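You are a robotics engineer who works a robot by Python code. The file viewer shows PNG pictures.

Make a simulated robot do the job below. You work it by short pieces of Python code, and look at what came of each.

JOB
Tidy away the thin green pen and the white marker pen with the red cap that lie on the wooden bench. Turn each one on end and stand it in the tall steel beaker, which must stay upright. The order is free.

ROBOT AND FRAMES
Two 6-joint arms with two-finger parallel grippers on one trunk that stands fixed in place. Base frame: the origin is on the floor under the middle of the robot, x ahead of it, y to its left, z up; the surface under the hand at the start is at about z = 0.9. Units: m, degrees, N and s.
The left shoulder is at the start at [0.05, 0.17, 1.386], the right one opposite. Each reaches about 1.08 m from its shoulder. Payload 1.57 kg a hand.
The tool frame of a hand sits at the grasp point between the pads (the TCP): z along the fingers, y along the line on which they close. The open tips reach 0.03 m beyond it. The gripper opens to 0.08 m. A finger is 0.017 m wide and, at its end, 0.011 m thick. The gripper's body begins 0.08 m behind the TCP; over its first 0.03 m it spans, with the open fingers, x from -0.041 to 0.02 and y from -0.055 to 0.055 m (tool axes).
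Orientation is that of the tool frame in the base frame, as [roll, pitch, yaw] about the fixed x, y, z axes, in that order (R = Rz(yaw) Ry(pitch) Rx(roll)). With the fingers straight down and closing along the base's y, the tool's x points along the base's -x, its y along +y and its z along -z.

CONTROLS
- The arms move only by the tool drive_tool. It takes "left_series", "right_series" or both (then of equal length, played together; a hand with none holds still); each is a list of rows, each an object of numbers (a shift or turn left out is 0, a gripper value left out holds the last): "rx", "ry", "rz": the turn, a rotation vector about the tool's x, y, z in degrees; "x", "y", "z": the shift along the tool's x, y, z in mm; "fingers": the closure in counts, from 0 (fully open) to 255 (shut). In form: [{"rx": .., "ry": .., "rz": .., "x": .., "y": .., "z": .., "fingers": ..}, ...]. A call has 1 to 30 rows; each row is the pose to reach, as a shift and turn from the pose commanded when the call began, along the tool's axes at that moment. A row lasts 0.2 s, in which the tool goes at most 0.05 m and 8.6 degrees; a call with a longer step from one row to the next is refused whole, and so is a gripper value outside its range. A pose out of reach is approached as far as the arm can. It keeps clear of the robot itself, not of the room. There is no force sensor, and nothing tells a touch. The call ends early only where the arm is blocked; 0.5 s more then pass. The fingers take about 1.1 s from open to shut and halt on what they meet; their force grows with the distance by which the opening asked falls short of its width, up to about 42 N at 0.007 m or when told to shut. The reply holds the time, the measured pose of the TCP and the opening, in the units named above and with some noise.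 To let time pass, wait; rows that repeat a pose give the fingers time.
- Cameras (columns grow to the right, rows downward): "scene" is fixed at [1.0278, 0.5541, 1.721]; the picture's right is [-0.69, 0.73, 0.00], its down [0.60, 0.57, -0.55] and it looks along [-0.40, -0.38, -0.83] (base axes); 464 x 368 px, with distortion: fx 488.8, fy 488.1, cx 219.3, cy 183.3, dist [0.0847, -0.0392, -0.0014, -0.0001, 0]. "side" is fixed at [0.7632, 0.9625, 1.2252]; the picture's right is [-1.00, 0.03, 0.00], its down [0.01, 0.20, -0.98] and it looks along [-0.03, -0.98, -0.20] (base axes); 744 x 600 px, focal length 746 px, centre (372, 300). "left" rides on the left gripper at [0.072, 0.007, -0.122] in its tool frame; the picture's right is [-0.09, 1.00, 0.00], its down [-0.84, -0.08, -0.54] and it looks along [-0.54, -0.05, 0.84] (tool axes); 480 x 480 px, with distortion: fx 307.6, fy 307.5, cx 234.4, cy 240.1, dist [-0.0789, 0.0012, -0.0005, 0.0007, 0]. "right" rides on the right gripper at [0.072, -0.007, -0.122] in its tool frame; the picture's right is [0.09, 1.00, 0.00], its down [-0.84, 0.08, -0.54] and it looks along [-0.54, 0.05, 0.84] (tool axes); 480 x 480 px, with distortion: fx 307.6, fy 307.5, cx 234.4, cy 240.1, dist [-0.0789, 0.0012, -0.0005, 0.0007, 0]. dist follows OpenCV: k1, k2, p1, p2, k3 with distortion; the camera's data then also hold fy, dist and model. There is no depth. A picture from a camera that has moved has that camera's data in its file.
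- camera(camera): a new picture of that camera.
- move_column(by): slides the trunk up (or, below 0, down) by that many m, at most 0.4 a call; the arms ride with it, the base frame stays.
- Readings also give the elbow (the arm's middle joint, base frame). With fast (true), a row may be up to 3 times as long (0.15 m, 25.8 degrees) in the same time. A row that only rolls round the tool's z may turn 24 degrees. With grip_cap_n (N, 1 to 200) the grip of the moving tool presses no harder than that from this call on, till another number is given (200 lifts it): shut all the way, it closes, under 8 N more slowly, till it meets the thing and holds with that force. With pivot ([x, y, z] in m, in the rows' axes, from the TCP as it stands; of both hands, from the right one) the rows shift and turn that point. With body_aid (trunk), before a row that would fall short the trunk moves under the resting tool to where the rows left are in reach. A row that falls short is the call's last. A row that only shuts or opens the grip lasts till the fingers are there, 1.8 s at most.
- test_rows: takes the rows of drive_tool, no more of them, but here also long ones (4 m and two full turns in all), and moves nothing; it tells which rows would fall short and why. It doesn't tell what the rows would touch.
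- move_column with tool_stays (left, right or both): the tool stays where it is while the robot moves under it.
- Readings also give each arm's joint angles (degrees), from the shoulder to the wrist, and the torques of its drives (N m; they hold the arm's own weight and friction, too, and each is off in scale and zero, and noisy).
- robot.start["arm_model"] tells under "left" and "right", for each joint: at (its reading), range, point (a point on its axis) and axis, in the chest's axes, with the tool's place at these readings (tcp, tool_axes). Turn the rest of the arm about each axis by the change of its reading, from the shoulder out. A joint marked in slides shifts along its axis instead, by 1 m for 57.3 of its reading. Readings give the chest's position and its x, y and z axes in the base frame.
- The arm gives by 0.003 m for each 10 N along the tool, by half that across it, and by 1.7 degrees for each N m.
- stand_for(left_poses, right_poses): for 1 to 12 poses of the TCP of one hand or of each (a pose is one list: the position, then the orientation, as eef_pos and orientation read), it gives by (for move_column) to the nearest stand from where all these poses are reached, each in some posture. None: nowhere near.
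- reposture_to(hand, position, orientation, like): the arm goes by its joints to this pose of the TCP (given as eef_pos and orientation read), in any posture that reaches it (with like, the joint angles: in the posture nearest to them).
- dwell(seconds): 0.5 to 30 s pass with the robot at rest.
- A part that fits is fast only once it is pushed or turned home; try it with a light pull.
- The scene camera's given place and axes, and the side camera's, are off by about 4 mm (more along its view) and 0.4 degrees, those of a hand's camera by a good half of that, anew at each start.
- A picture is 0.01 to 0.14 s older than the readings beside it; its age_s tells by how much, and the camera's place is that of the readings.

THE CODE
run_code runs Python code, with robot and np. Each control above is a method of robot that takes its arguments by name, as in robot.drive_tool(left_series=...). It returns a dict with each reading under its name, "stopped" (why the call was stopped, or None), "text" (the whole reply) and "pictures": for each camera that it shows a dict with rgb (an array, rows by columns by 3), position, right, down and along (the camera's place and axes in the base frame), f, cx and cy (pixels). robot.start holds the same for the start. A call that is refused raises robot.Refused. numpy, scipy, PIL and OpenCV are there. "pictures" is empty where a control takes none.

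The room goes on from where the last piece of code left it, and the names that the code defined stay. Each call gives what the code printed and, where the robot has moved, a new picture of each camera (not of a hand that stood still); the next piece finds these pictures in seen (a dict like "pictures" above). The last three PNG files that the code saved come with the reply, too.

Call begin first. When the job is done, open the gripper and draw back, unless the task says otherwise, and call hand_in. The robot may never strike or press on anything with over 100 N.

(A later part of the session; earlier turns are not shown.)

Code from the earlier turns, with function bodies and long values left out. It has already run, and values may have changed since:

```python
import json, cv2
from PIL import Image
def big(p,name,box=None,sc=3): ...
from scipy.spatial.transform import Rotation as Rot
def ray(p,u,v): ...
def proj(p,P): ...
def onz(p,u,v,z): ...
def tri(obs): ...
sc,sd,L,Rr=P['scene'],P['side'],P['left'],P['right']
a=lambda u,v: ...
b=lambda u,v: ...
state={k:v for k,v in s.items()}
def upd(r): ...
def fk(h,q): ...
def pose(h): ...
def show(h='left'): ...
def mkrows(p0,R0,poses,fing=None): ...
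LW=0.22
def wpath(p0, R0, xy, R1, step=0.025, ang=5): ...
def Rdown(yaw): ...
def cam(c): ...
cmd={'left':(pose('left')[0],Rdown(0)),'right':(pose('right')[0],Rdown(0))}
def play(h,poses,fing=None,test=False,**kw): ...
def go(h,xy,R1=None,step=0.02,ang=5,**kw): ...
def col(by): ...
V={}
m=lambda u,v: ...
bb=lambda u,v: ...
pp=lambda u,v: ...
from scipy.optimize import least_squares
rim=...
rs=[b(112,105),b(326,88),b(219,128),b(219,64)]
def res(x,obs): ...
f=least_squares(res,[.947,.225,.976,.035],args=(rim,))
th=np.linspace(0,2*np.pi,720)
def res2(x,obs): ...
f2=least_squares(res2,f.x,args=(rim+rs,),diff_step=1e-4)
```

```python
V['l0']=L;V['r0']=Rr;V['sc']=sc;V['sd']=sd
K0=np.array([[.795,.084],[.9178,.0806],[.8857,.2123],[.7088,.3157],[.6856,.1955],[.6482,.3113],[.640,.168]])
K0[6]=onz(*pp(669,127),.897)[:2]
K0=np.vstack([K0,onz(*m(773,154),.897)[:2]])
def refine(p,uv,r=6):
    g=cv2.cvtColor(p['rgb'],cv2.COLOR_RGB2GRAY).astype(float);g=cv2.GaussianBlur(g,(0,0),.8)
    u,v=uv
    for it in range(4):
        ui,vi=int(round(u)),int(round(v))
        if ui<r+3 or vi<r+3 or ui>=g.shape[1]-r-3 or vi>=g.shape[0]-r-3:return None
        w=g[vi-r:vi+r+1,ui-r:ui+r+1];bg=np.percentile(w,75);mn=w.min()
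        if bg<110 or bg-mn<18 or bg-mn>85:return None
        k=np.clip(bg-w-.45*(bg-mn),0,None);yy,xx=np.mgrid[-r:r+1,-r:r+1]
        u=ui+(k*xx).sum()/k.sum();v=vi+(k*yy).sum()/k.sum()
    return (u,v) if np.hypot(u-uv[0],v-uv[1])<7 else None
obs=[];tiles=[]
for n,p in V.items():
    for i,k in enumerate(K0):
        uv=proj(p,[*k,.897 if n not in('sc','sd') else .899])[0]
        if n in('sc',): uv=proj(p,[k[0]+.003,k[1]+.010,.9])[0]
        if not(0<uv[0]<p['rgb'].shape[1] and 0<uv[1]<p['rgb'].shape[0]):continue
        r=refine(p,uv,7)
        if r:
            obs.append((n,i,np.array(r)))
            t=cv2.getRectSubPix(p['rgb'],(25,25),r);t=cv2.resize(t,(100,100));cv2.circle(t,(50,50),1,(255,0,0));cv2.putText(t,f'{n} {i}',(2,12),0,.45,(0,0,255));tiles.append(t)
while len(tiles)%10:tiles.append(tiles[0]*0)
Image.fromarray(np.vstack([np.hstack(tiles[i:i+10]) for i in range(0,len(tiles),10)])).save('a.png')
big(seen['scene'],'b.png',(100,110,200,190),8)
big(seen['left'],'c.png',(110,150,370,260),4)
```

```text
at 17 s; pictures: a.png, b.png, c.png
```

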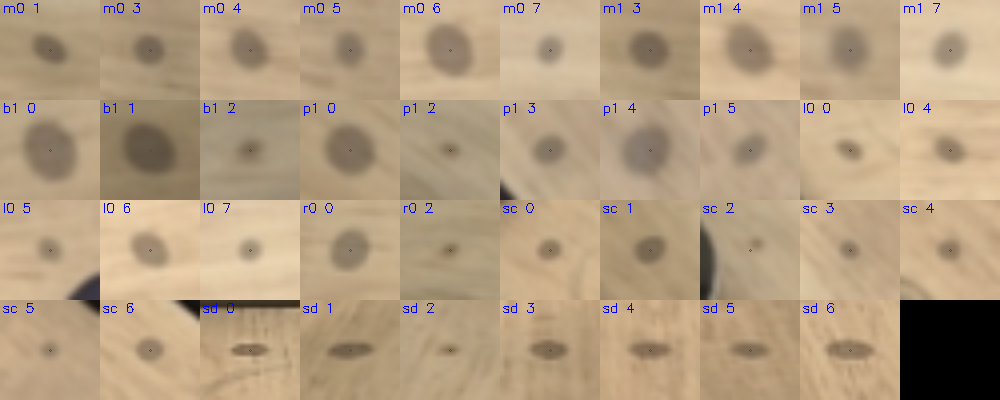

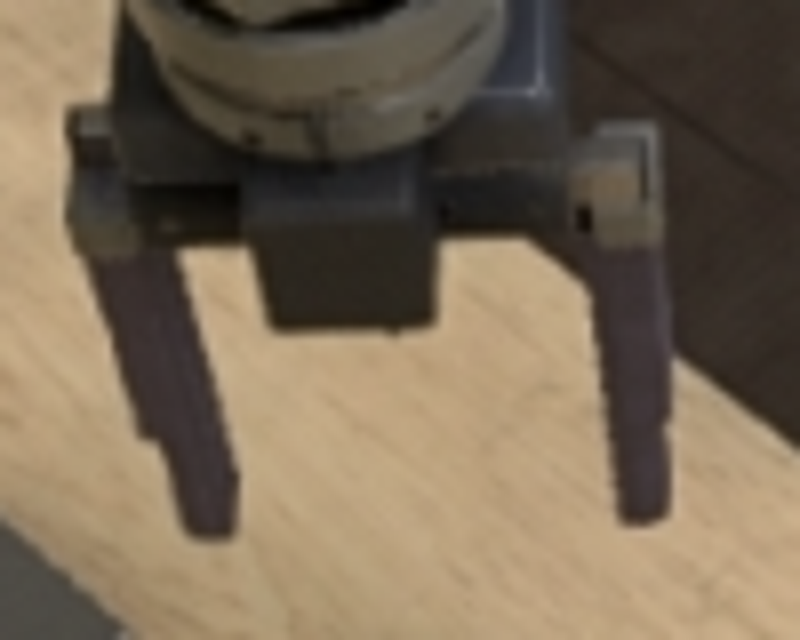

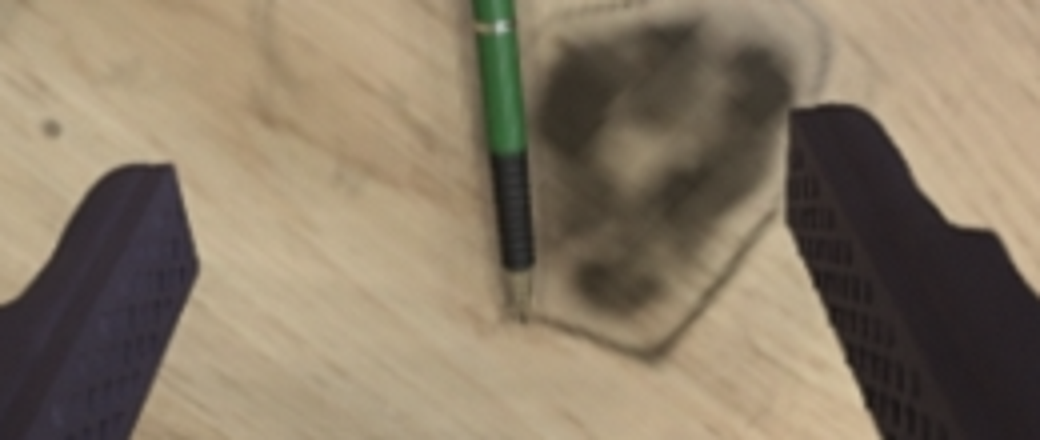

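```python
V['sc2']=seen['scene'];V['sd2']=seen['side']
def corr(p,e):
    M=np.stack([p['right'],p['down'],p['along']],1);M=Rot.from_matrix(M).as_matrix()
    q=dict(p);q['position']=p['position']+M@e[:3];M2=M@Rot.from_rotvec(e[3:]).as_matrix()
    q['right'],q['down'],q['along']=M2.T;return q
grp=lambda n:1 if n.startswith('sc') else 2 if n.startswith('sd') else 3 if n.startswith('r') else 0
p,R=pose('left')
# tool pose as used by the camera picture p1
fo=[('p1',p+R@[.0085,-.04,.03],(110+174/4-.375,150+164/4-.375)),('p1',p+R@[-.0085,-.04,.03],(110+199/4-.375,150+268/4-.375)),
    ('p1',p+R@[.0085,.04,.03],(110+790/4-.375,150+109/4-.375)),('p1',p+R@[-.0085,.04,.03],(110+786/4-.375,150+217/4-.375)),
    ('sd2',p+R@[0,-.0455,.03],(300+190/6-.4,200+663/6-.4)),('sd2',p+R@[0,.0455,.03],(300+541/6-.4,200+738/6-.4)),
    ('sc2',p+R@[0,-.0455,.03],(100+211/8-.44,110+512/8-.44)),('sc2',p+R@[0,.0455,.03],(100+642/8-.44,110+496/8-.44))]
for n,X,uv in fo:print(n,proj(V[n],X)[0],np.round(uv,1))
ob=[o for o in obs if not(o[0]=='sc' and o[1]==2)]
hv=[n for n in V if grp(n) in(0,3)]
def unpack(x):
    E=x[:24].reshape(4,6);zb=x[24];K=x[25:25+2*len(K0)].reshape(-1,2);N=x[25+2*len(K0):].reshape(-1,6)
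    C={n:corr(V[n],E[grp(n)]+(N[hv.index(n)] if n in hv else 0)) for n in V}
    return E,zb,K,N,C
def rb(x):
    E,zb,K,N,C=unpack(x);r=[]
    for n,i,uv in ob:r+=list((proj(C[n],[*K[i],zb])[0]-uv)/.4)
    for n,X,uv in fo:r+=list((proj(C[n],X)[0]-uv)/1.2)
    for g in range(4):
        k=1 if g in(1,2) else .6
        r+=list(E[g,:3]/(np.array([.003,.003,.006])*k))+list(E[g,3:]/(np.radians(.35)*k))
    r+=list((N[:,:3]/.0005).ravel())+list((N[:,3:]/np.radians(.1)).ravel())
    return np.array(r)
x0=np.r_[np.zeros(24),.9,K0.ravel(),np.zeros(6*len(hv))]
f=least_squares(rb,x0,x_scale=.001);E,zb,K,N,C=unpack(f.x)
cov=np.linalg.inv(f.jac.T@f.jac)
print('zb',zb,np.sqrt(cov[24,24]),'rms',np.sqrt(np.mean(f.fun**2)));print(E[:,:3]*1000,np.degrees(E[:,3:]))
print(np.round(f.fun[2*len(ob):2*len(ob)+16]*1.2,1))
```

```text
p1 [160.3035 195.6062] [153.1 190.6]
p1 [166.9653 223.0498] [159.4 216.6]
p1 [310.9532 182.3517] [307.1 176.9]
p1 [309.8874 211.1816] [306.1 203.9]
sd2 [331.3933 311.599 ] [331.3 310.1]
sd2 [389.8493 323.2755] [389.8 322.6]
sc2 [127.5569 169.017 ] [125.9 173.6]
sc2 [180.8101 167.1552] [179.8 171.6]
zb 0.8997694630007483 0.0007844927382833838 rms 0.44211708593071813
[[ 1.9119  2.5669  1.1968]
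 [ 0.2883 -1.7428  2.6041]
 [ 0.5205  0.7234 -1.135 ]
 [ 0.1002 -0.3351  4.0263]] [[-0.2311  0.1641 -0.0189]
 [ 0.3118  0.0705  0.2054]
 [-0.0913 -0.0148 -0.0965]
 [ 0.0438 -0.0855 -0.0221]]
[ 1.  -1.3  1.7  0.6 -1.1 -0.9 -1.   1.5 -0.1 -0.4 -0.3 -1.2  0.5 -0.6
  0.1 -0.6]
at 17 s; pictures: none, as the robot has not moved
```

```python
m=lambda u,v:(C['m1'],u/2-.25,v/2-.25)
bb=lambda u,v:(C['b1'],u/2-.25,v/2-.25)
pp=lambda u,v:(C['p1'],u/2-.25,v/2-.25)
a=lambda u,v:(C['sc'],40+u/4-.375,160+v/4-.375)
b=lambda u,v:(C['sd'],100+u/3-.33,360+v/3-.33)
ptip=tri([m(131,470),bb(416,130),pp(482,461),b(586,274),a(481,397)]);print(ptip)
pback=tri([pp(455,175),b(850,168),a(487,135)]);print(pback)
print('ring',tri([pp(467,314),b(756,202),a(486,235)]))
mcap=tri([m(463,192),a(994,397),b(1101,490)]);print(mcap)
mback=tri([m(486,466),a(843,650),b(626,543)]);print(mback)
print('mring',tri([m(471,301),a(946,482),b(938,510)]))
rim=[bb(386,474),bb(556,472),bb(470,401),bb(472,546),bb(411,421),bb(530,420),bb(411,526),bb(532,524),pp(345,647),pp(284,683),pp(411,683)]
rs=[b(112,105),b(326,88),b(219,128),b(219,64),a(157,560),a(340,535),a(262,465),a(235,637)]
f2=least_squares(res2,[.945,.22,.976,.035],args=(rim+rs,),diff_step=1e-4);print(f2.x,np.round(f2.fun,2))
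BK=f2.x
for u,v in[(ptip[0],pback[0]),(mback[0],mcap[0])]:
    d=u-v;print(np.linalg.norm(d),np.degrees(np.arctan2(d[1],d[0])))
for q in [[0,0,8,8,90,-45,90],[0,0,8,8,-90,-45,90],[0,0,8,8,90,-45,-90],[0,0,8,8,-90,-45,-90]]:
    print(q,*fk('left',q),sep='\n')
```

```text
(array([0.8207, 0.2101, 0.9039]), [0.0007, 0.0006, 0.0002, 0.0004, 0.0006])
(array([0.7219, 0.1085, 0.905 ]), [0.0004, 0.0005, 0.0005])
ring (array([0.7618, 0.151 , 0.9077]), [0.002, 0.0022, 0.0002])
(array([0.6637, 0.382 , 0.9103]), [0.0013, 0.0012, 0.0011])
(array([0.7967, 0.4066, 0.9098]), [0.0008, 0.0004, 0.0005])
mring (array([0.71  , 0.3907, 0.9095]), [0.0009, 0.0007, 0.0005])
[0.9443 0.2207 0.9753 0.035 ] [0.62 0.61 0.18 0.05 0.14 0.15 0.16 0.28 0.15 0.71 0.11 1.02 0.41 0.25
 0.42 0.32 0.27 0.14 0.35]
0.14167603668045162 45.78637501903707
0.1352585562784768 10.490774568253855
[0, 0, 8, 8, 90, -45, 90]
[0.8837 0.0136 1.2864]
[[-0.0002 -0.7072  0.707 ]
 [-0.001  -0.707  -0.7072]
 [ 1.     -0.0009 -0.0005]]
[0, 0, 8, 8, -90, -45, 90]
[0.8837 0.3248 1.2865]
[[ 0.0003 -0.7071  0.7071]
 [ 0.001   0.7071  0.7071]
 [-1.      0.0005  0.001 ]]
[0, 0, 8, 8, 90, -45, -90]
[0.8837 0.0136 1.2862]
[[ 0.0002  0.7072  0.707 ]
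 [ 0.001   0.707  -0.7072]
 [-1.      0.0009 -0.0005]]
[0, 0, 8, 8, -90, -45, -90]
[0.8837 0.3248 1.2867]
[[-0.0003  0.7071  0.7071]
 [-0.001  -0.7071  0.7071]
 [ 1.     -0.0005  0.001 ]]
at 17 s; pictures: none, as the robot has not moved
```

```python
def cl():
    return corr(cam('left'),E[0])
def meas(h='left',n=4):
    ps=[];Rs=[]
    for i in range(n):
        upd(robot.camera(camera='side'));p,R=pose(h);ps.append(p);Rs.append(R)
    return np.mean(ps,0),Rot.from_matrix(np.array(Rs)).mean().as_matrix()
def grip(f,n=1,**kw):
    r=upd(robot.drive_tool(left_series=[{'fingers':f}]*n,**kw));show()
dm=mback[0]-mcap[0];dm[2]=0;dm/=np.linalg.norm(dm)
Gm=mback[0]-dm*0.104;print(Gm)
go('left',Gm[:2]+[.001,.002],Rdown(10.5),fing=110)
col(-0.10)
p,R=meas();print(p,p+R[:,2]*.03,Rot.from_matrix(R).as_euler('xyz',degrees=True))
c=cl();big(c,'a.png',(120,60,360,300),4)
print(proj(c,[mcap[0],mback[0],Gm]))
```

```text
[0.6944 0.3877 0.9098]
left t 19.8 [0.6939, 0.3884, 1.0655] [-179.7, -0.2, -169.6] gap 0.0458 q [18.9, 0.0, 7.8, 8.2, 0.3, -90.2, -8.5] chest [-0.0003, 0.0005, 1.2853]
left t 21.5 [0.6945, 0.3878, 0.9657] [-179.8, -0.2, -169.6] gap 0.0458 q [18.8, 0.0, 7.8, 8.2, 0.2, -90.2, -8.4] chest [-0.0, 0.0007, 1.1865]
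[0.6945 0.3878 0.9657] [0.6944 0.3877 0.9357] [-179.8   -0.2 -169.6]
[[222.8153 129.2829]
 [241.6867 303.3536]
 [228.4318 180.8259]]
at 22 s; pictures: scene, right, left, side, a.png
```

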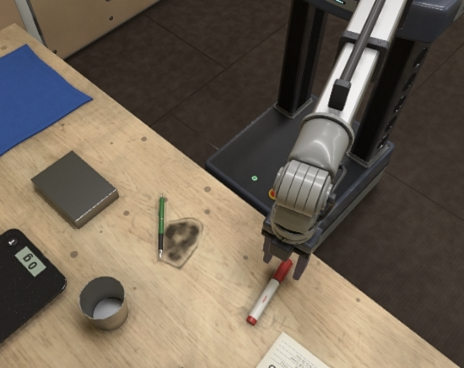

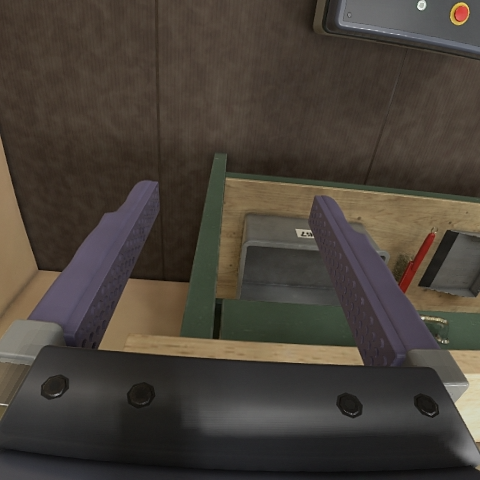

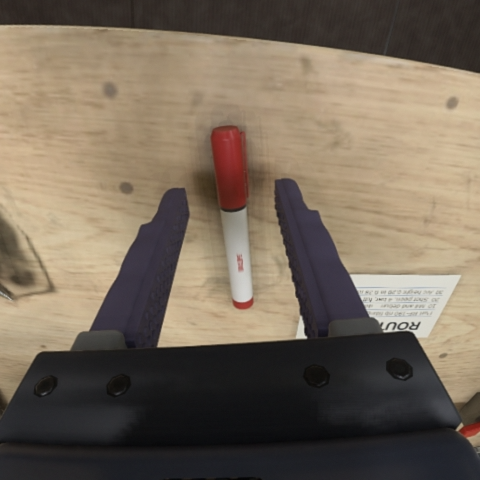

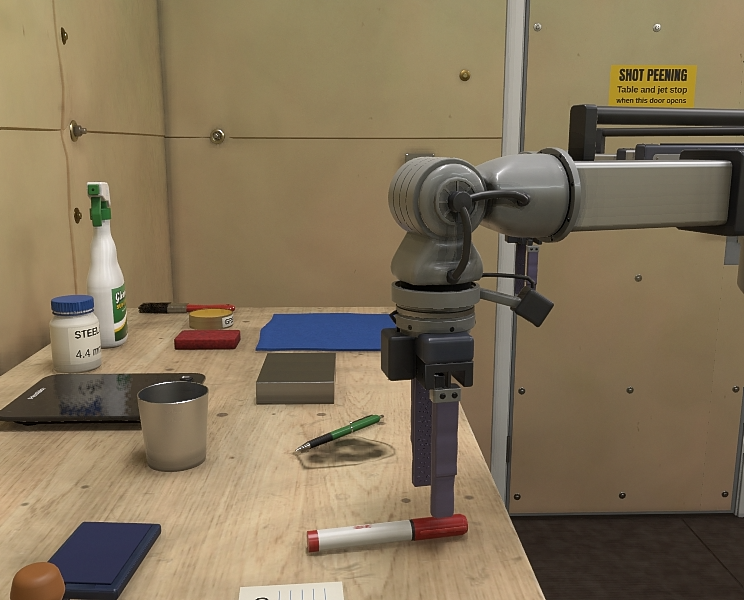

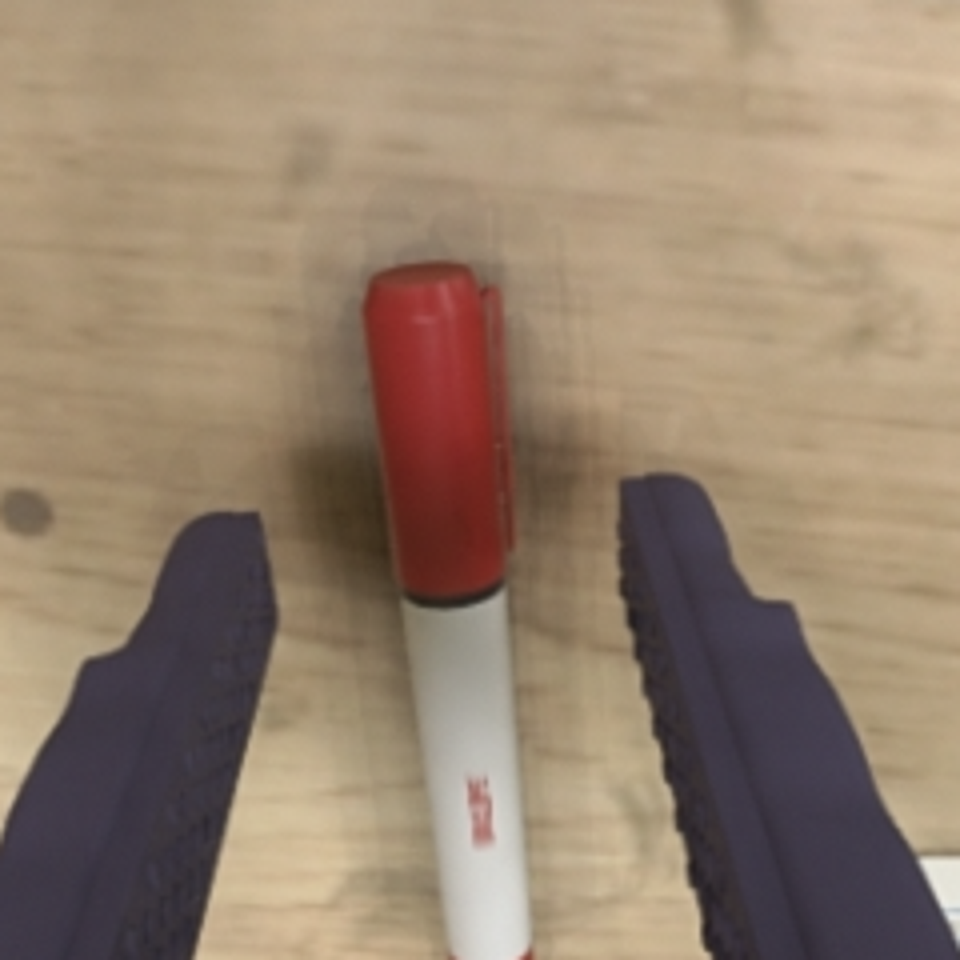

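```python
col(-0.033)
p,R=meas();print(p,p+R[:,2]*.03)
big(cam('side'),'a.png',(380,470,490,570),8)
```

```text
left t 22.6 [0.6936, 0.3889, 0.9315] [-179.8, -0.2, -169.6] gap 0.0458 q [18.8, 0.0, 7.8, 8.2, 0.2, -90.2, -8.4] chest [0.0008, -0.0004, 1.1526]
[0.6936 0.3889 0.9315] [0.6935 0.3888 0.9015]
at 23 s; pictures: scene, right, left, side, a.png
```

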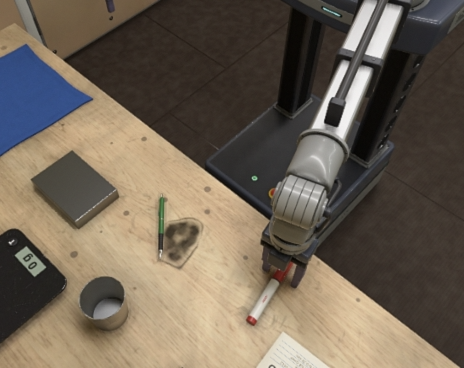

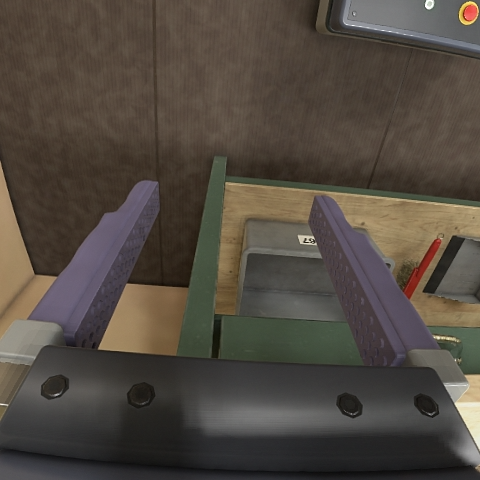

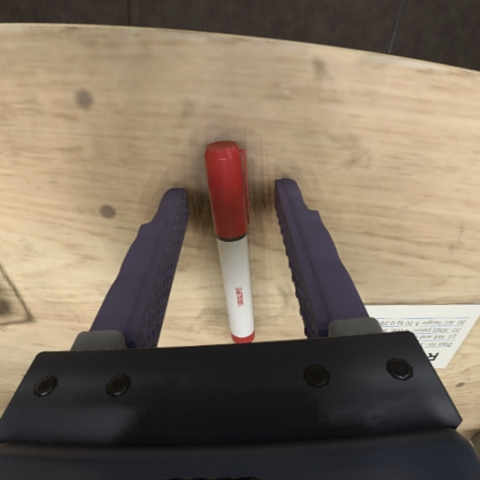

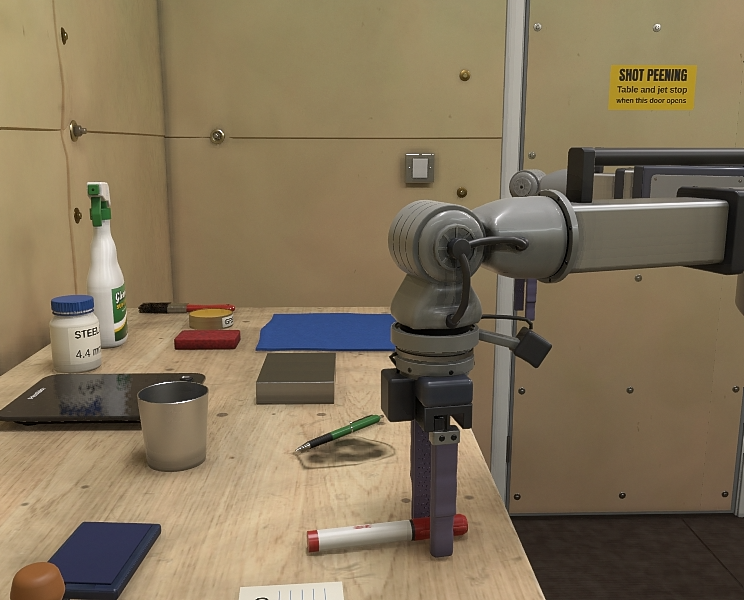

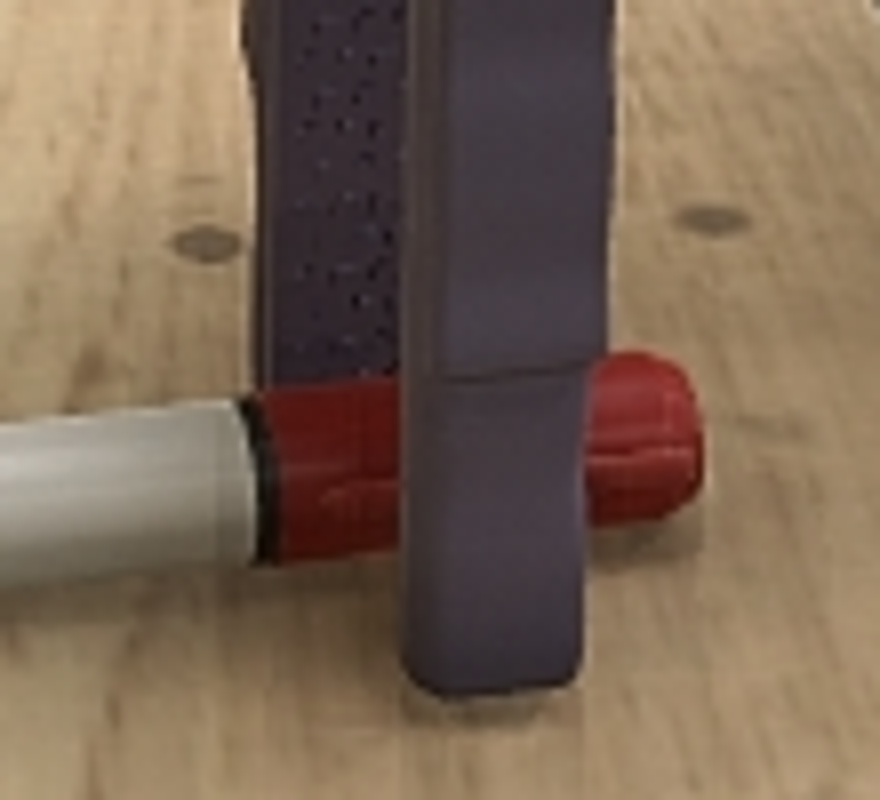

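```python
grip(255,grip_cap_n=18)
upd(robot.dwell(seconds=0.5));show()
pg,Rg=meas();print(pg)
col(0.03)
big(cam('side'),'a.png',(290,440,490,580),5)
```

```text
left t 24.6 [0.6936, 0.3882, 0.9323] [179.9, 0.1, -169.6] gap 0.0192 q [18.7, 0.0, 7.8, 8.2, 0.0, -89.9, -8.3] chest [0.0009, -0.0004, 1.1526]
left t 25.2 [0.6933, 0.3887, 0.9323] [179.9, 0.1, -169.6] gap 0.0192 q [18.7, 0.0, 7.8, 8.2, 0.0, -89.9, -8.3] chest [0.0009, -0.0004, 1.1526]
[0.6933 0.3887 0.9323]
left t 26.0 [0.6924, 0.3867, 0.9634] [179.9, 0.1, -169.6] gap 0.019 q [18.7, 0.0, 7.8, 8.2, 0.0, -90.0, -8.2] chest [0.0004, 0.0003, 1.1832]
at 26 s; pictures: scene, right, left, side, a.png
```

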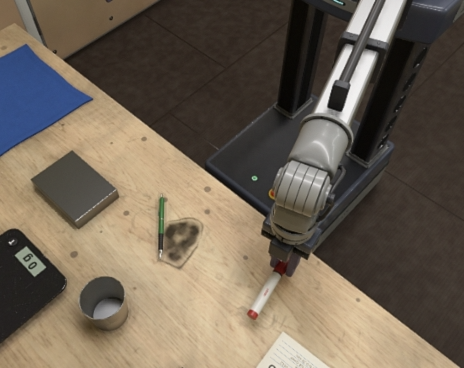

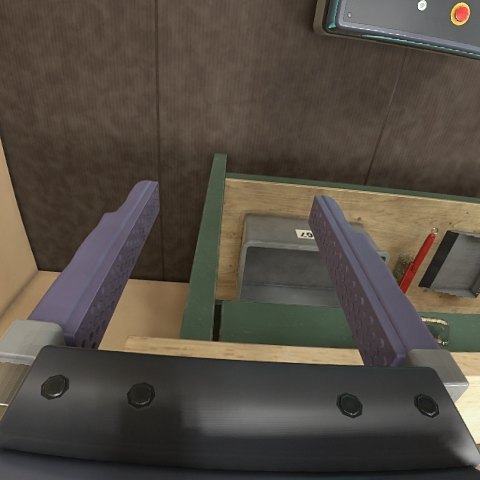

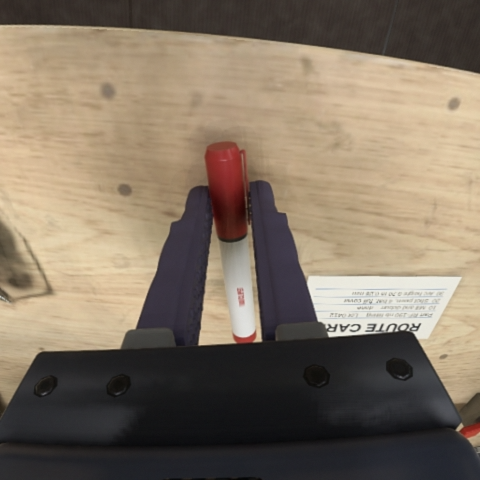

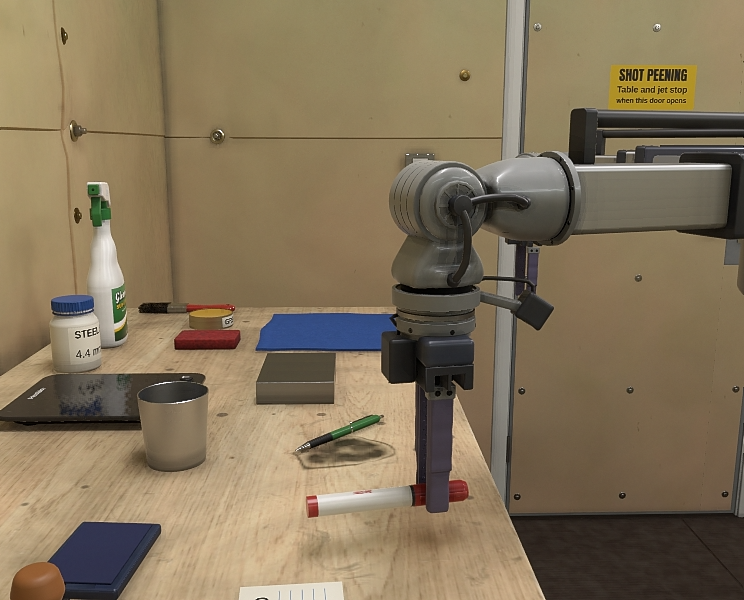

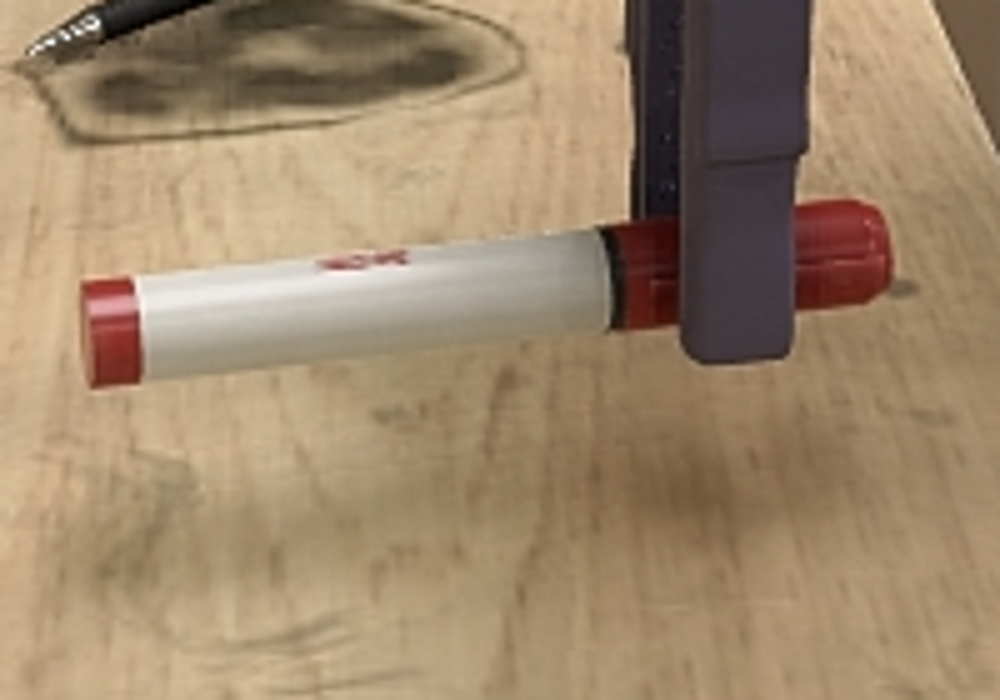

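```python
SH=np.array([0.05,0.169])
def Rw(q1,q5,q6,q7):
    return (Rot.from_euler('ZXY',[q1,-q5,-(q6+90)],degrees=True)*Rot.from_euler('z',q7,degrees=True)).as_matrix()@np.diag([-1.,1,-1])
print(np.abs(Rw(10,70,-40,60)-fk('left',[10,0,8,8,70,-40,60])[1]).max())
def wik(W,R,g):
    q1=np.degrees(np.arctan2(*(W[:2]-SH)[::-1]))
    f=least_squares(lambda q:Rot.from_matrix(Rw(q1,*q).T@R).as_rotvec(),g)
    return q1,f.x
def Rup(h,t,roll=0):
    h,t=np.radians([h,t]);z=np.array([np.cos(h)*np.cos(t),np.sin(h)*np.cos(t),-np.sin(t)]);x=np.array([np.cos(h)*np.sin(t),np.sin(h)*np.sin(t),np.cos(t)])
    return np.stack([x,np.cross(z,x),z],1)@Rot.from_euler('z',roll,degrees=True).as_matrix()
def jpath(W1xy,R1,g1,n=28):
    p0,R0=cmd['left'];W0=p0-LW*R0[:,2];W1=np.array([*W1xy,W0[2]])
    _,qa=wik(W0,R0,state['left_joint angles'][4:]);_,qb=wik(W1,R1,g1);print(qa,qb)
    out=[]
    for i in range(1,n+1):
        f=i/n;f=.5*f+.5*(3*f*f-2*f**3);W=W0+(W1-W0)*f;q1=np.degrees(np.arctan2(*(W[:2]-SH)[::-1]))
        R=Rw(q1,*(qa+(qb-qa)*f));out.append((W+LW*R[:,2],R))
    return out
mb_t=Rg.T@(mback[0]-pg);mb_t[1]=0;print('marker bottom in tool',mb_t)
col(0.07)
R1=Rup(-30,18)
ps=jpath((0.70,0.385),R1,[70,-45,70])
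print('lowest',min((p+R@mb_t)[2] for p,R in ps))
print(play('left',ps));show()
```

```text
0.0005231445751664454
marker bottom in tool [-0.1049  0.      0.0227]
left t 27.2 [0.6937, 0.3873, 1.033] [179.9, 0.1, -169.6] gap 0.019 q [18.7, 0.0, 7.8, 8.2, 0.0, -90.0, -8.3] chest [-0.0006, -0.0002, 1.254]
[  0.     -90.      -8.3788] [ 66.5091 -50.8277 105.3513]
lowest 1.0108183608294217
True
left t 33.2 [0.8775, 0.2809, 1.1843] [-179.7, -71.9, -30.1] gap 0.019 q [18.3, 0.0, 7.9, 8.2, 66.4, -50.7, 105.4] chest [-0.0005, -0.0006, 1.2523]
at 33 s; pictures: scene, right, left, side
```

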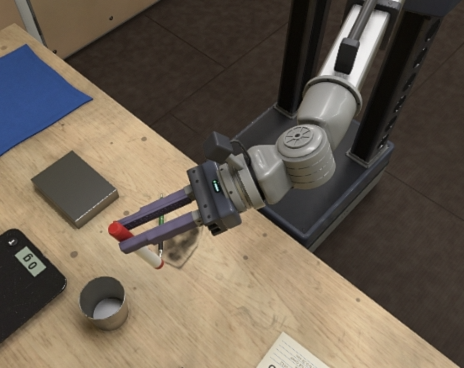

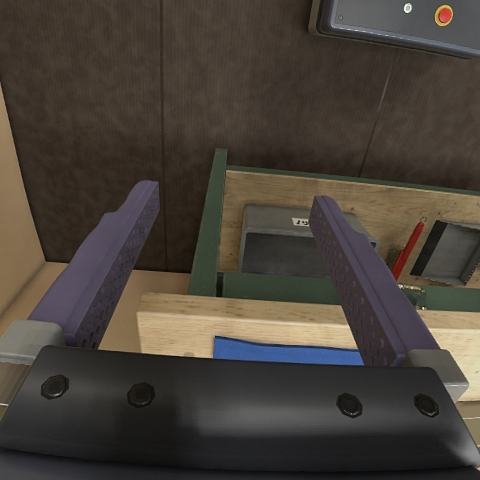

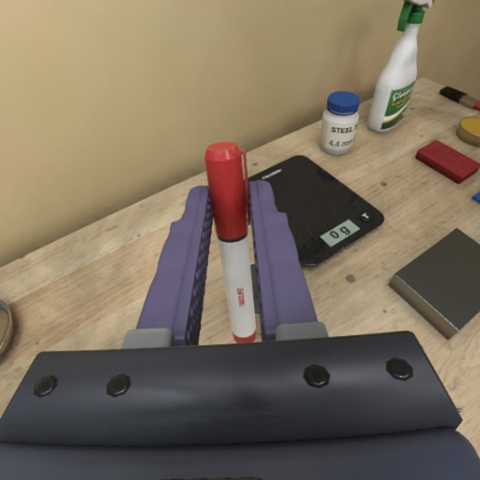

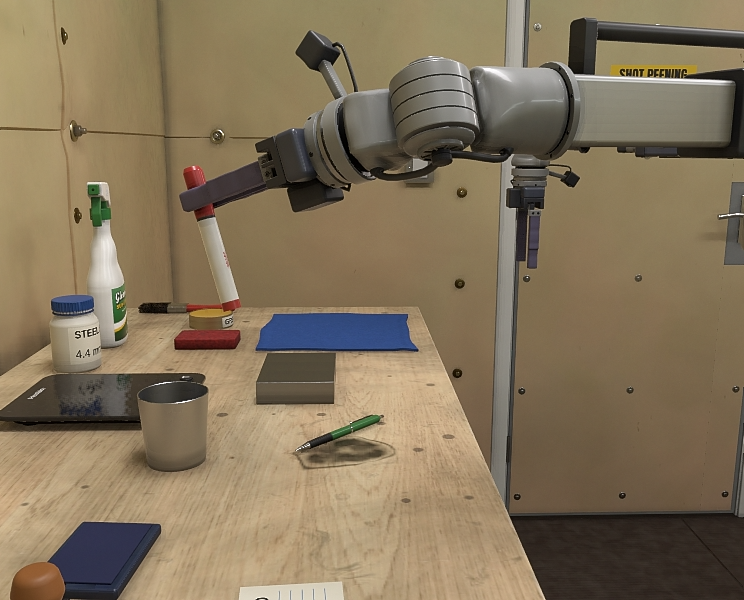

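```python
hd=np.array([np.cos(np.radians(-30)),np.sin(np.radians(-30))])
tgt=BK[:2]-0.004*hd
def aim(pt,tgt,R1=None):
    p,R=meas();e=tgt-(p+R@pt)[:2]
    pc,Rc=cmd['left']
    go('left',pc[:2]+e,step=0.012)
    p,R=meas();print('point',p+R@pt,'target',tgt)
aim(mb_t,tgt)
p,R=meas();col(0.995-(p+R@mb_t)[2])
p,R=meas();X=p+R@mb_t;print(X)
def mark(c,pts,name,box,k):
    im=np.array(Image.fromarray(c['rgb']).crop(box).resize(((box[2]-box[0])*k,(box[3]-box[1])*k),Image.BICUBIC))
    for u,v in proj(c,pts):cv2.circle(im,(int((u-box[0]+.5)*k),int((v-box[1]+.5)*k)),2,(0,255,255),-1)
    Image.fromarray(im).save(name)
def circ(z,r,n=16):
    t=np.linspace(0,2*np.pi,n,endpoint=False);return [[BK[0]+r*np.cos(x),BK[1]+r*np.sin(x),z] for x in t]
mark(corr(cam('side'),E[2]),[X]+circ(BK[2],BK[3])+circ(.9,.029),'a.png',(100,240,280,480),4)
mark(corr(cam('scene'),E[1]),[X]+circ(BK[2],BK[3]),'b.png',(40,240,160,345),8)
mark(C['b1'],circ(BK[2],BK[3])+circ(.903,.028),'c.png',(180,160,290,285),7)
```

```text
left t 36.1 [0.9526, 0.2158, 1.1833] [-179.5, -71.8, -30.5] gap 0.019 q [11.8, 0.0, 9.4, 9.8, 63.9, -44.8, 109.0] chest [-0.0003, -0.0007, 1.2523]
point [0.9431 0.2216 1.0766] target [0.9409 0.2227]
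left t 37.7 [0.9525, 0.2165, 1.102] [-179.9, -71.8, -30.1] gap 0.019 q [11.8, 0.0, 9.5, 9.8, 63.8, -44.9, 109.2] chest [-0.0, -0.0001, 1.1722]
[0.9429 0.2221 0.9953]
at 38 s; pictures: scene, right, left, side, a.png, b.png, c.png
```

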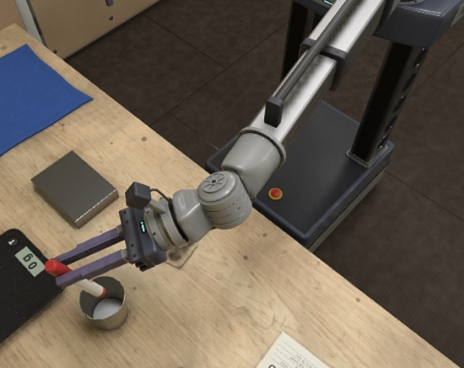

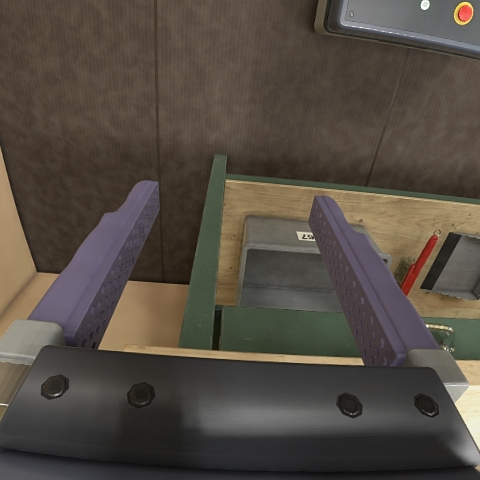

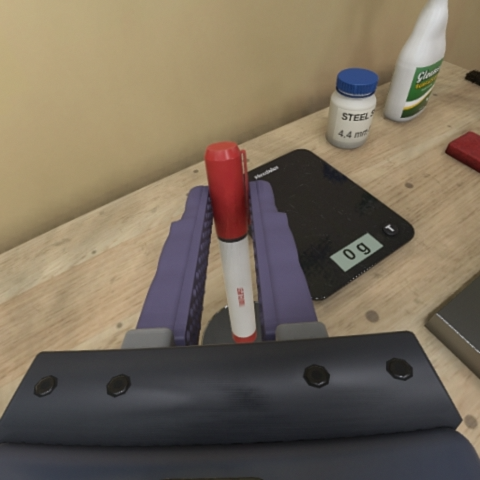

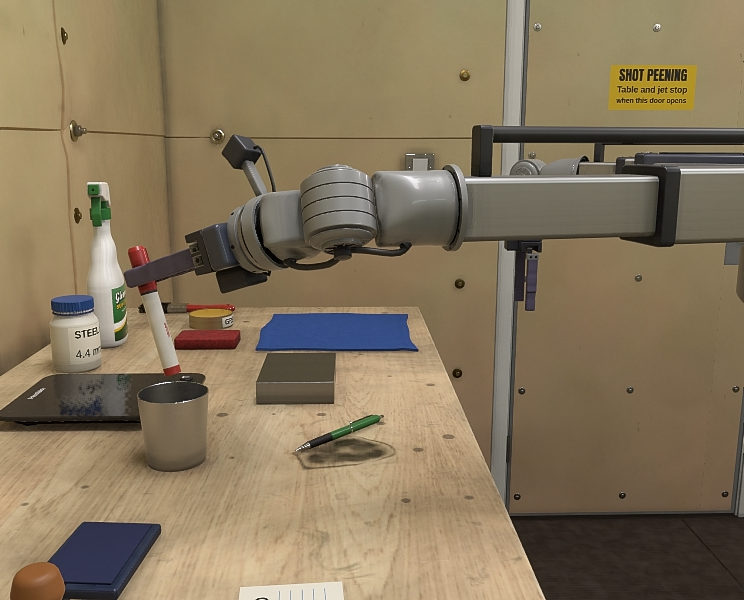

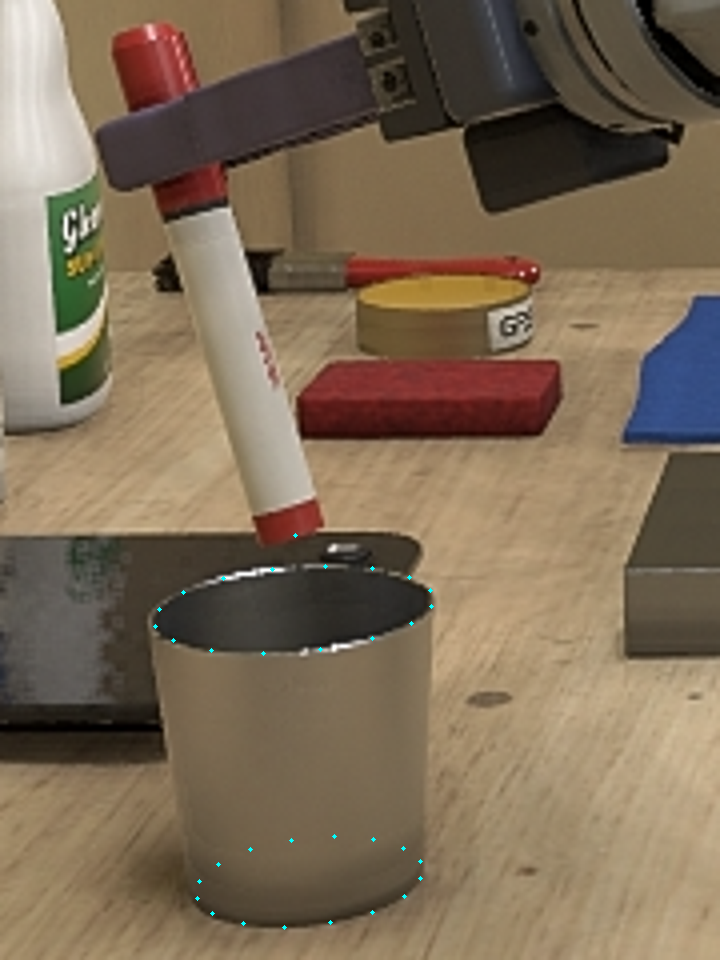

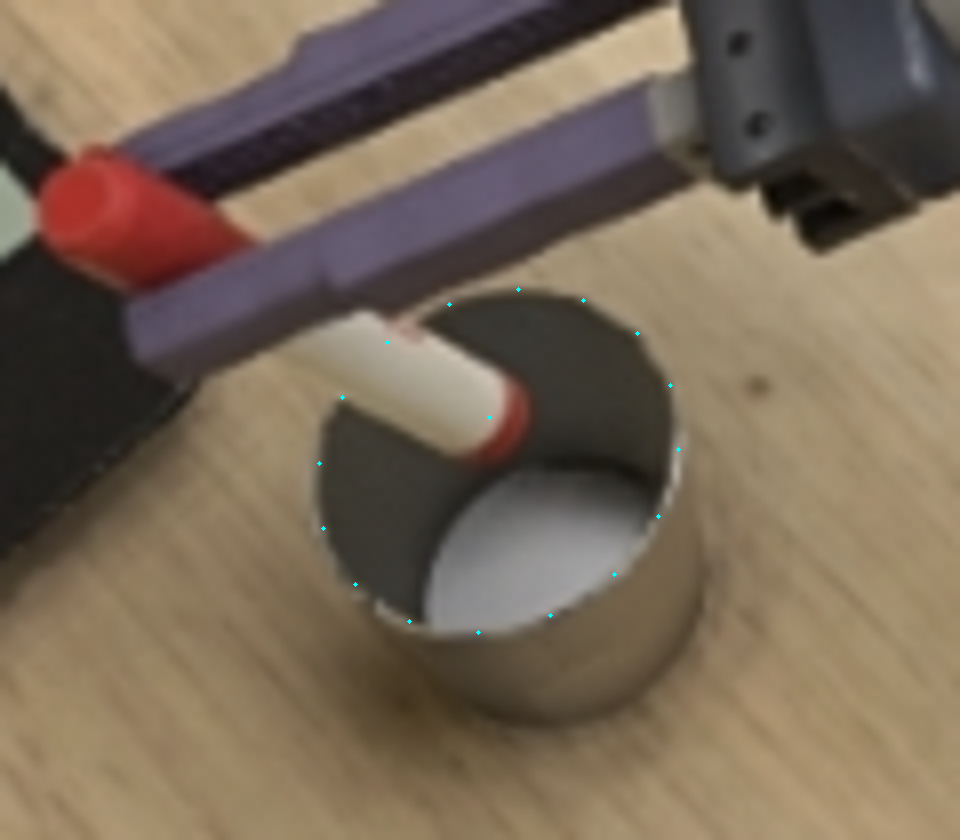

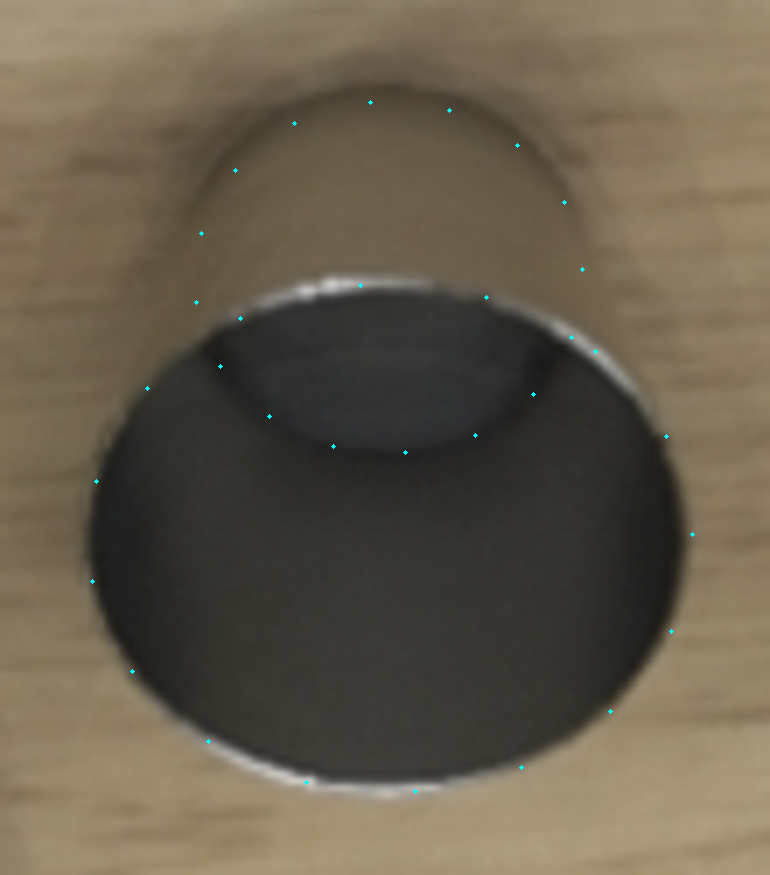

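```python
aim(mb_t,BK[:2]-0.005*hd)
p,R=meas();col(0.918-(p+R@mb_t)[2])
p,R=meas();X=p+R@mb_t;print(X)
mark(corr(cam('side'),E[2]),circ(BK[2],BK[3])+circ(.9,.029),'a.png',(100,300,280,480),5)
mark(corr(cam('scene'),E[1]),[X]+circ(BK[2],BK[3]),'b.png',(40,240,160,345),8)
```

```text
left t 38.1 [0.9499, 0.2169, 1.1025] [-179.9, -71.8, -30.1] gap 0.019 q [12.0, 0.0, 9.4, 9.8, 63.8, -45.0, 109.1] chest [-0.0, -0.0001, 1.1721]
point [0.9403 0.2225 0.9958] target [0.94   0.2232]
left t 39.6 [0.9482, 0.2175, 1.0254] [-179.9, -72.0, -30.1] gap 0.019 q [12.0, 0.0, 9.4, 9.7, 63.9, -45.0, 109.0] chest [0.0008, -0.0003, 1.0925]
[0.9389 0.2229 0.9186]
at 40 s; pictures: scene, right, left, side, a.png, b.png
```

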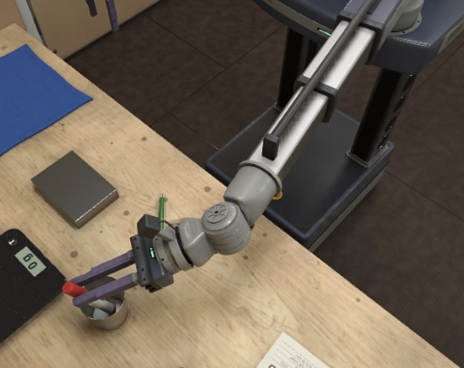

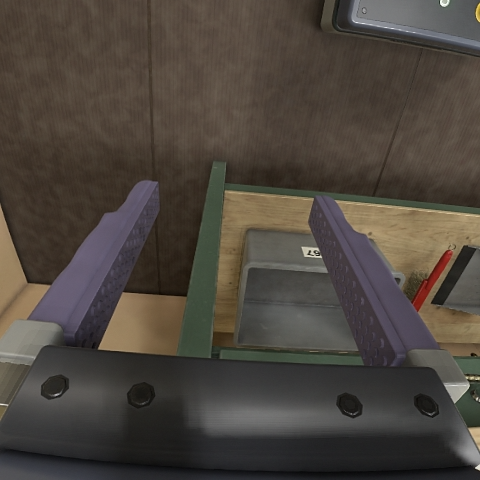

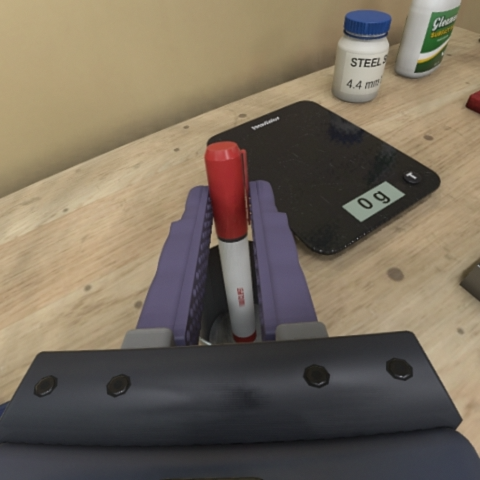

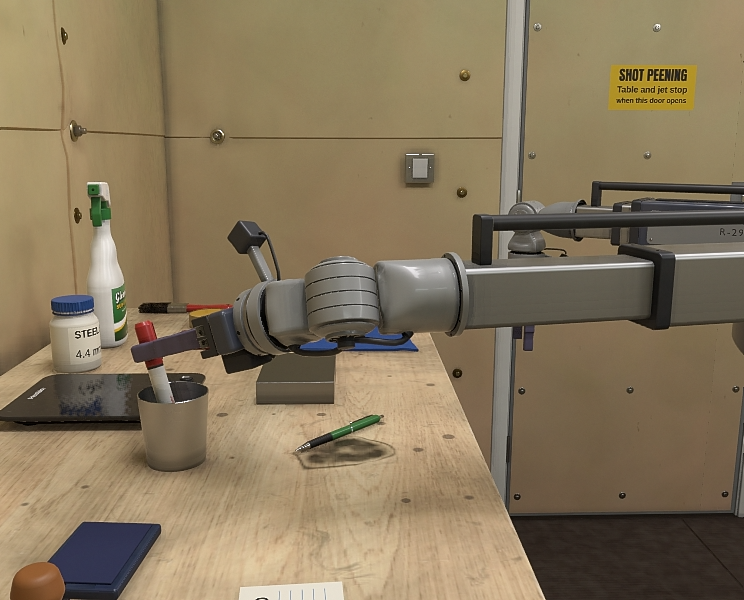

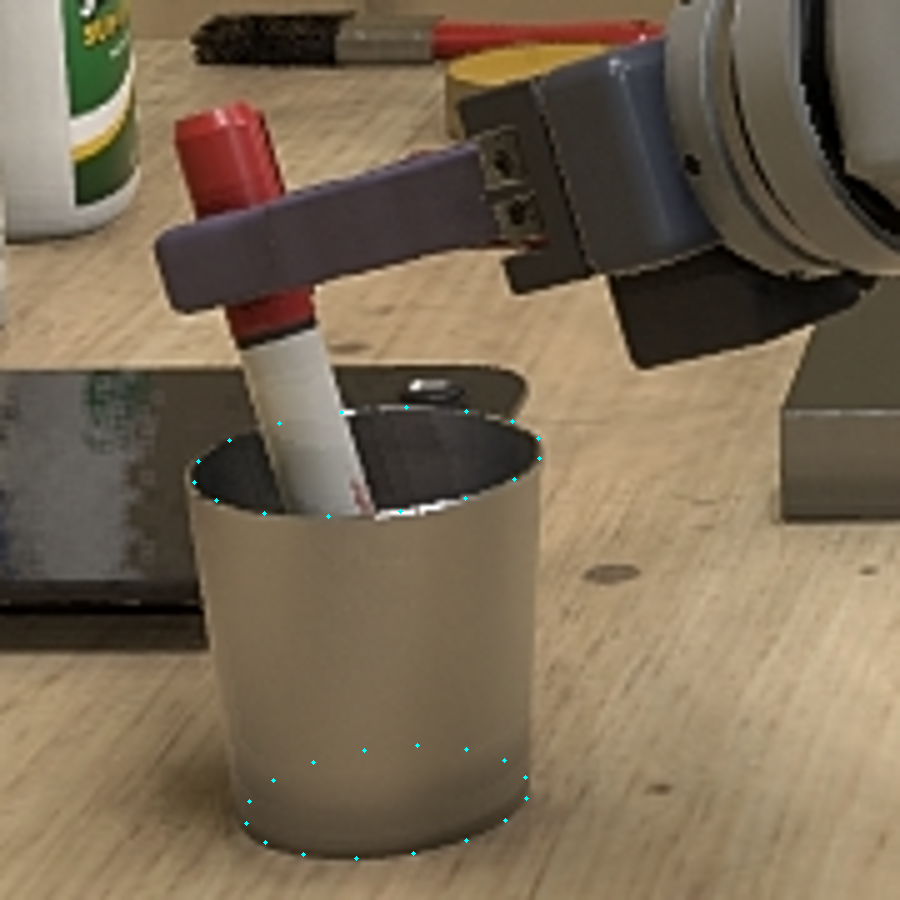

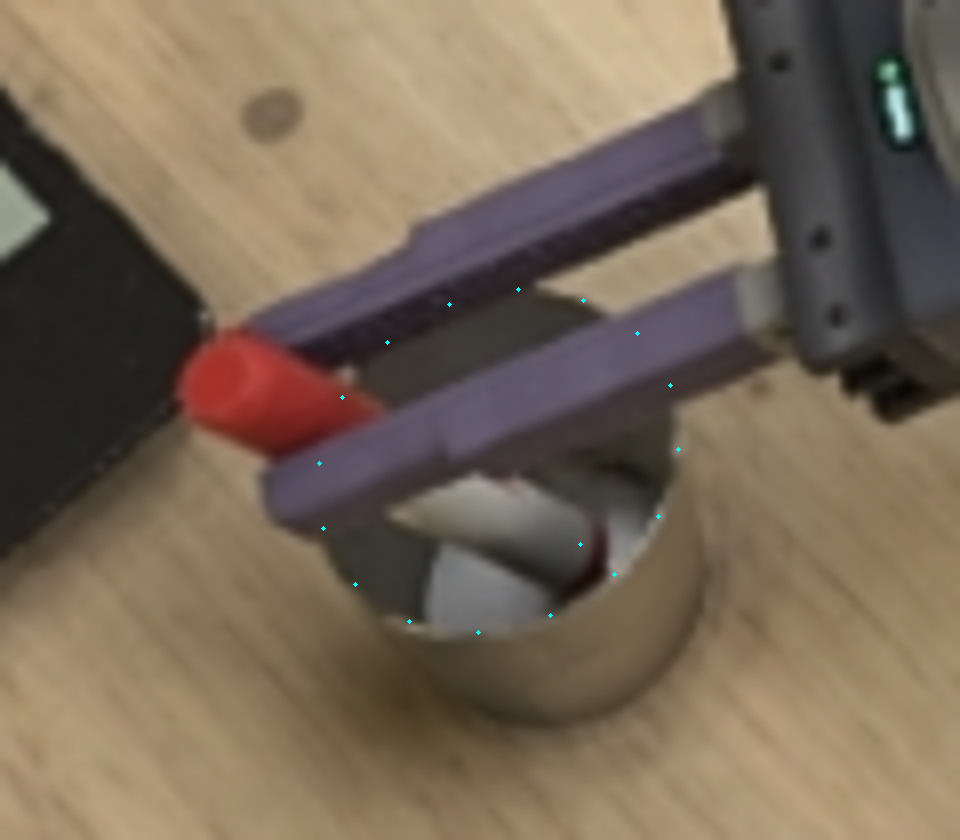

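```python
aim(mb_t,BK[:2]-0.002*hd)
p,R=meas();col(0.9072-(p+R@mb_t)[2])
p,R=meas();X=p+R@mb_t;print(X)
big(cam('side'),'a.png',(100,300,280,480),5)
upd(robot.drive_tool(left_series=[{'fingers':f} for f in (190,183,175,165,150,135,120,110)]));show()
upd(robot.dwell(seconds=1))
mark(corr(cam('side'),E[2]),circ(BK[2],BK[3])+circ(.9,.029),'b.png',(100,300,280,480),5)
```

```text
left t 40.1 [0.9547, 0.2147, 1.0251] [-179.8, -71.8, -30.0] gap 0.019 q [11.7, 0.0, 9.5, 9.9, 63.8, -44.8, 109.2] chest [0.001, -0.0004, 1.0924]
point [0.9451 0.2204 0.9184] target [0.9426 0.2217]
left t 41.0 [0.9533, 0.2171, 1.0132] [-179.8, -71.8, -30.1] gap 0.019 q [11.7, 0.0, 9.5, 9.8, 63.8, -44.8, 109.2] chest [0.0006, -0.0, 1.0812]
[0.9437 0.2228 0.9065]
left t 43.9 [0.9534, 0.2169, 1.0129] [-179.8, -71.8, -30.1] gap 0.0455 q [11.7, 0.0, 9.5, 9.9, 63.7, -44.8, 109.2] chest [0.0006, -0.0, 1.0812]
at 45 s; pictures: scene, right, left, side, a.png, b.png
```

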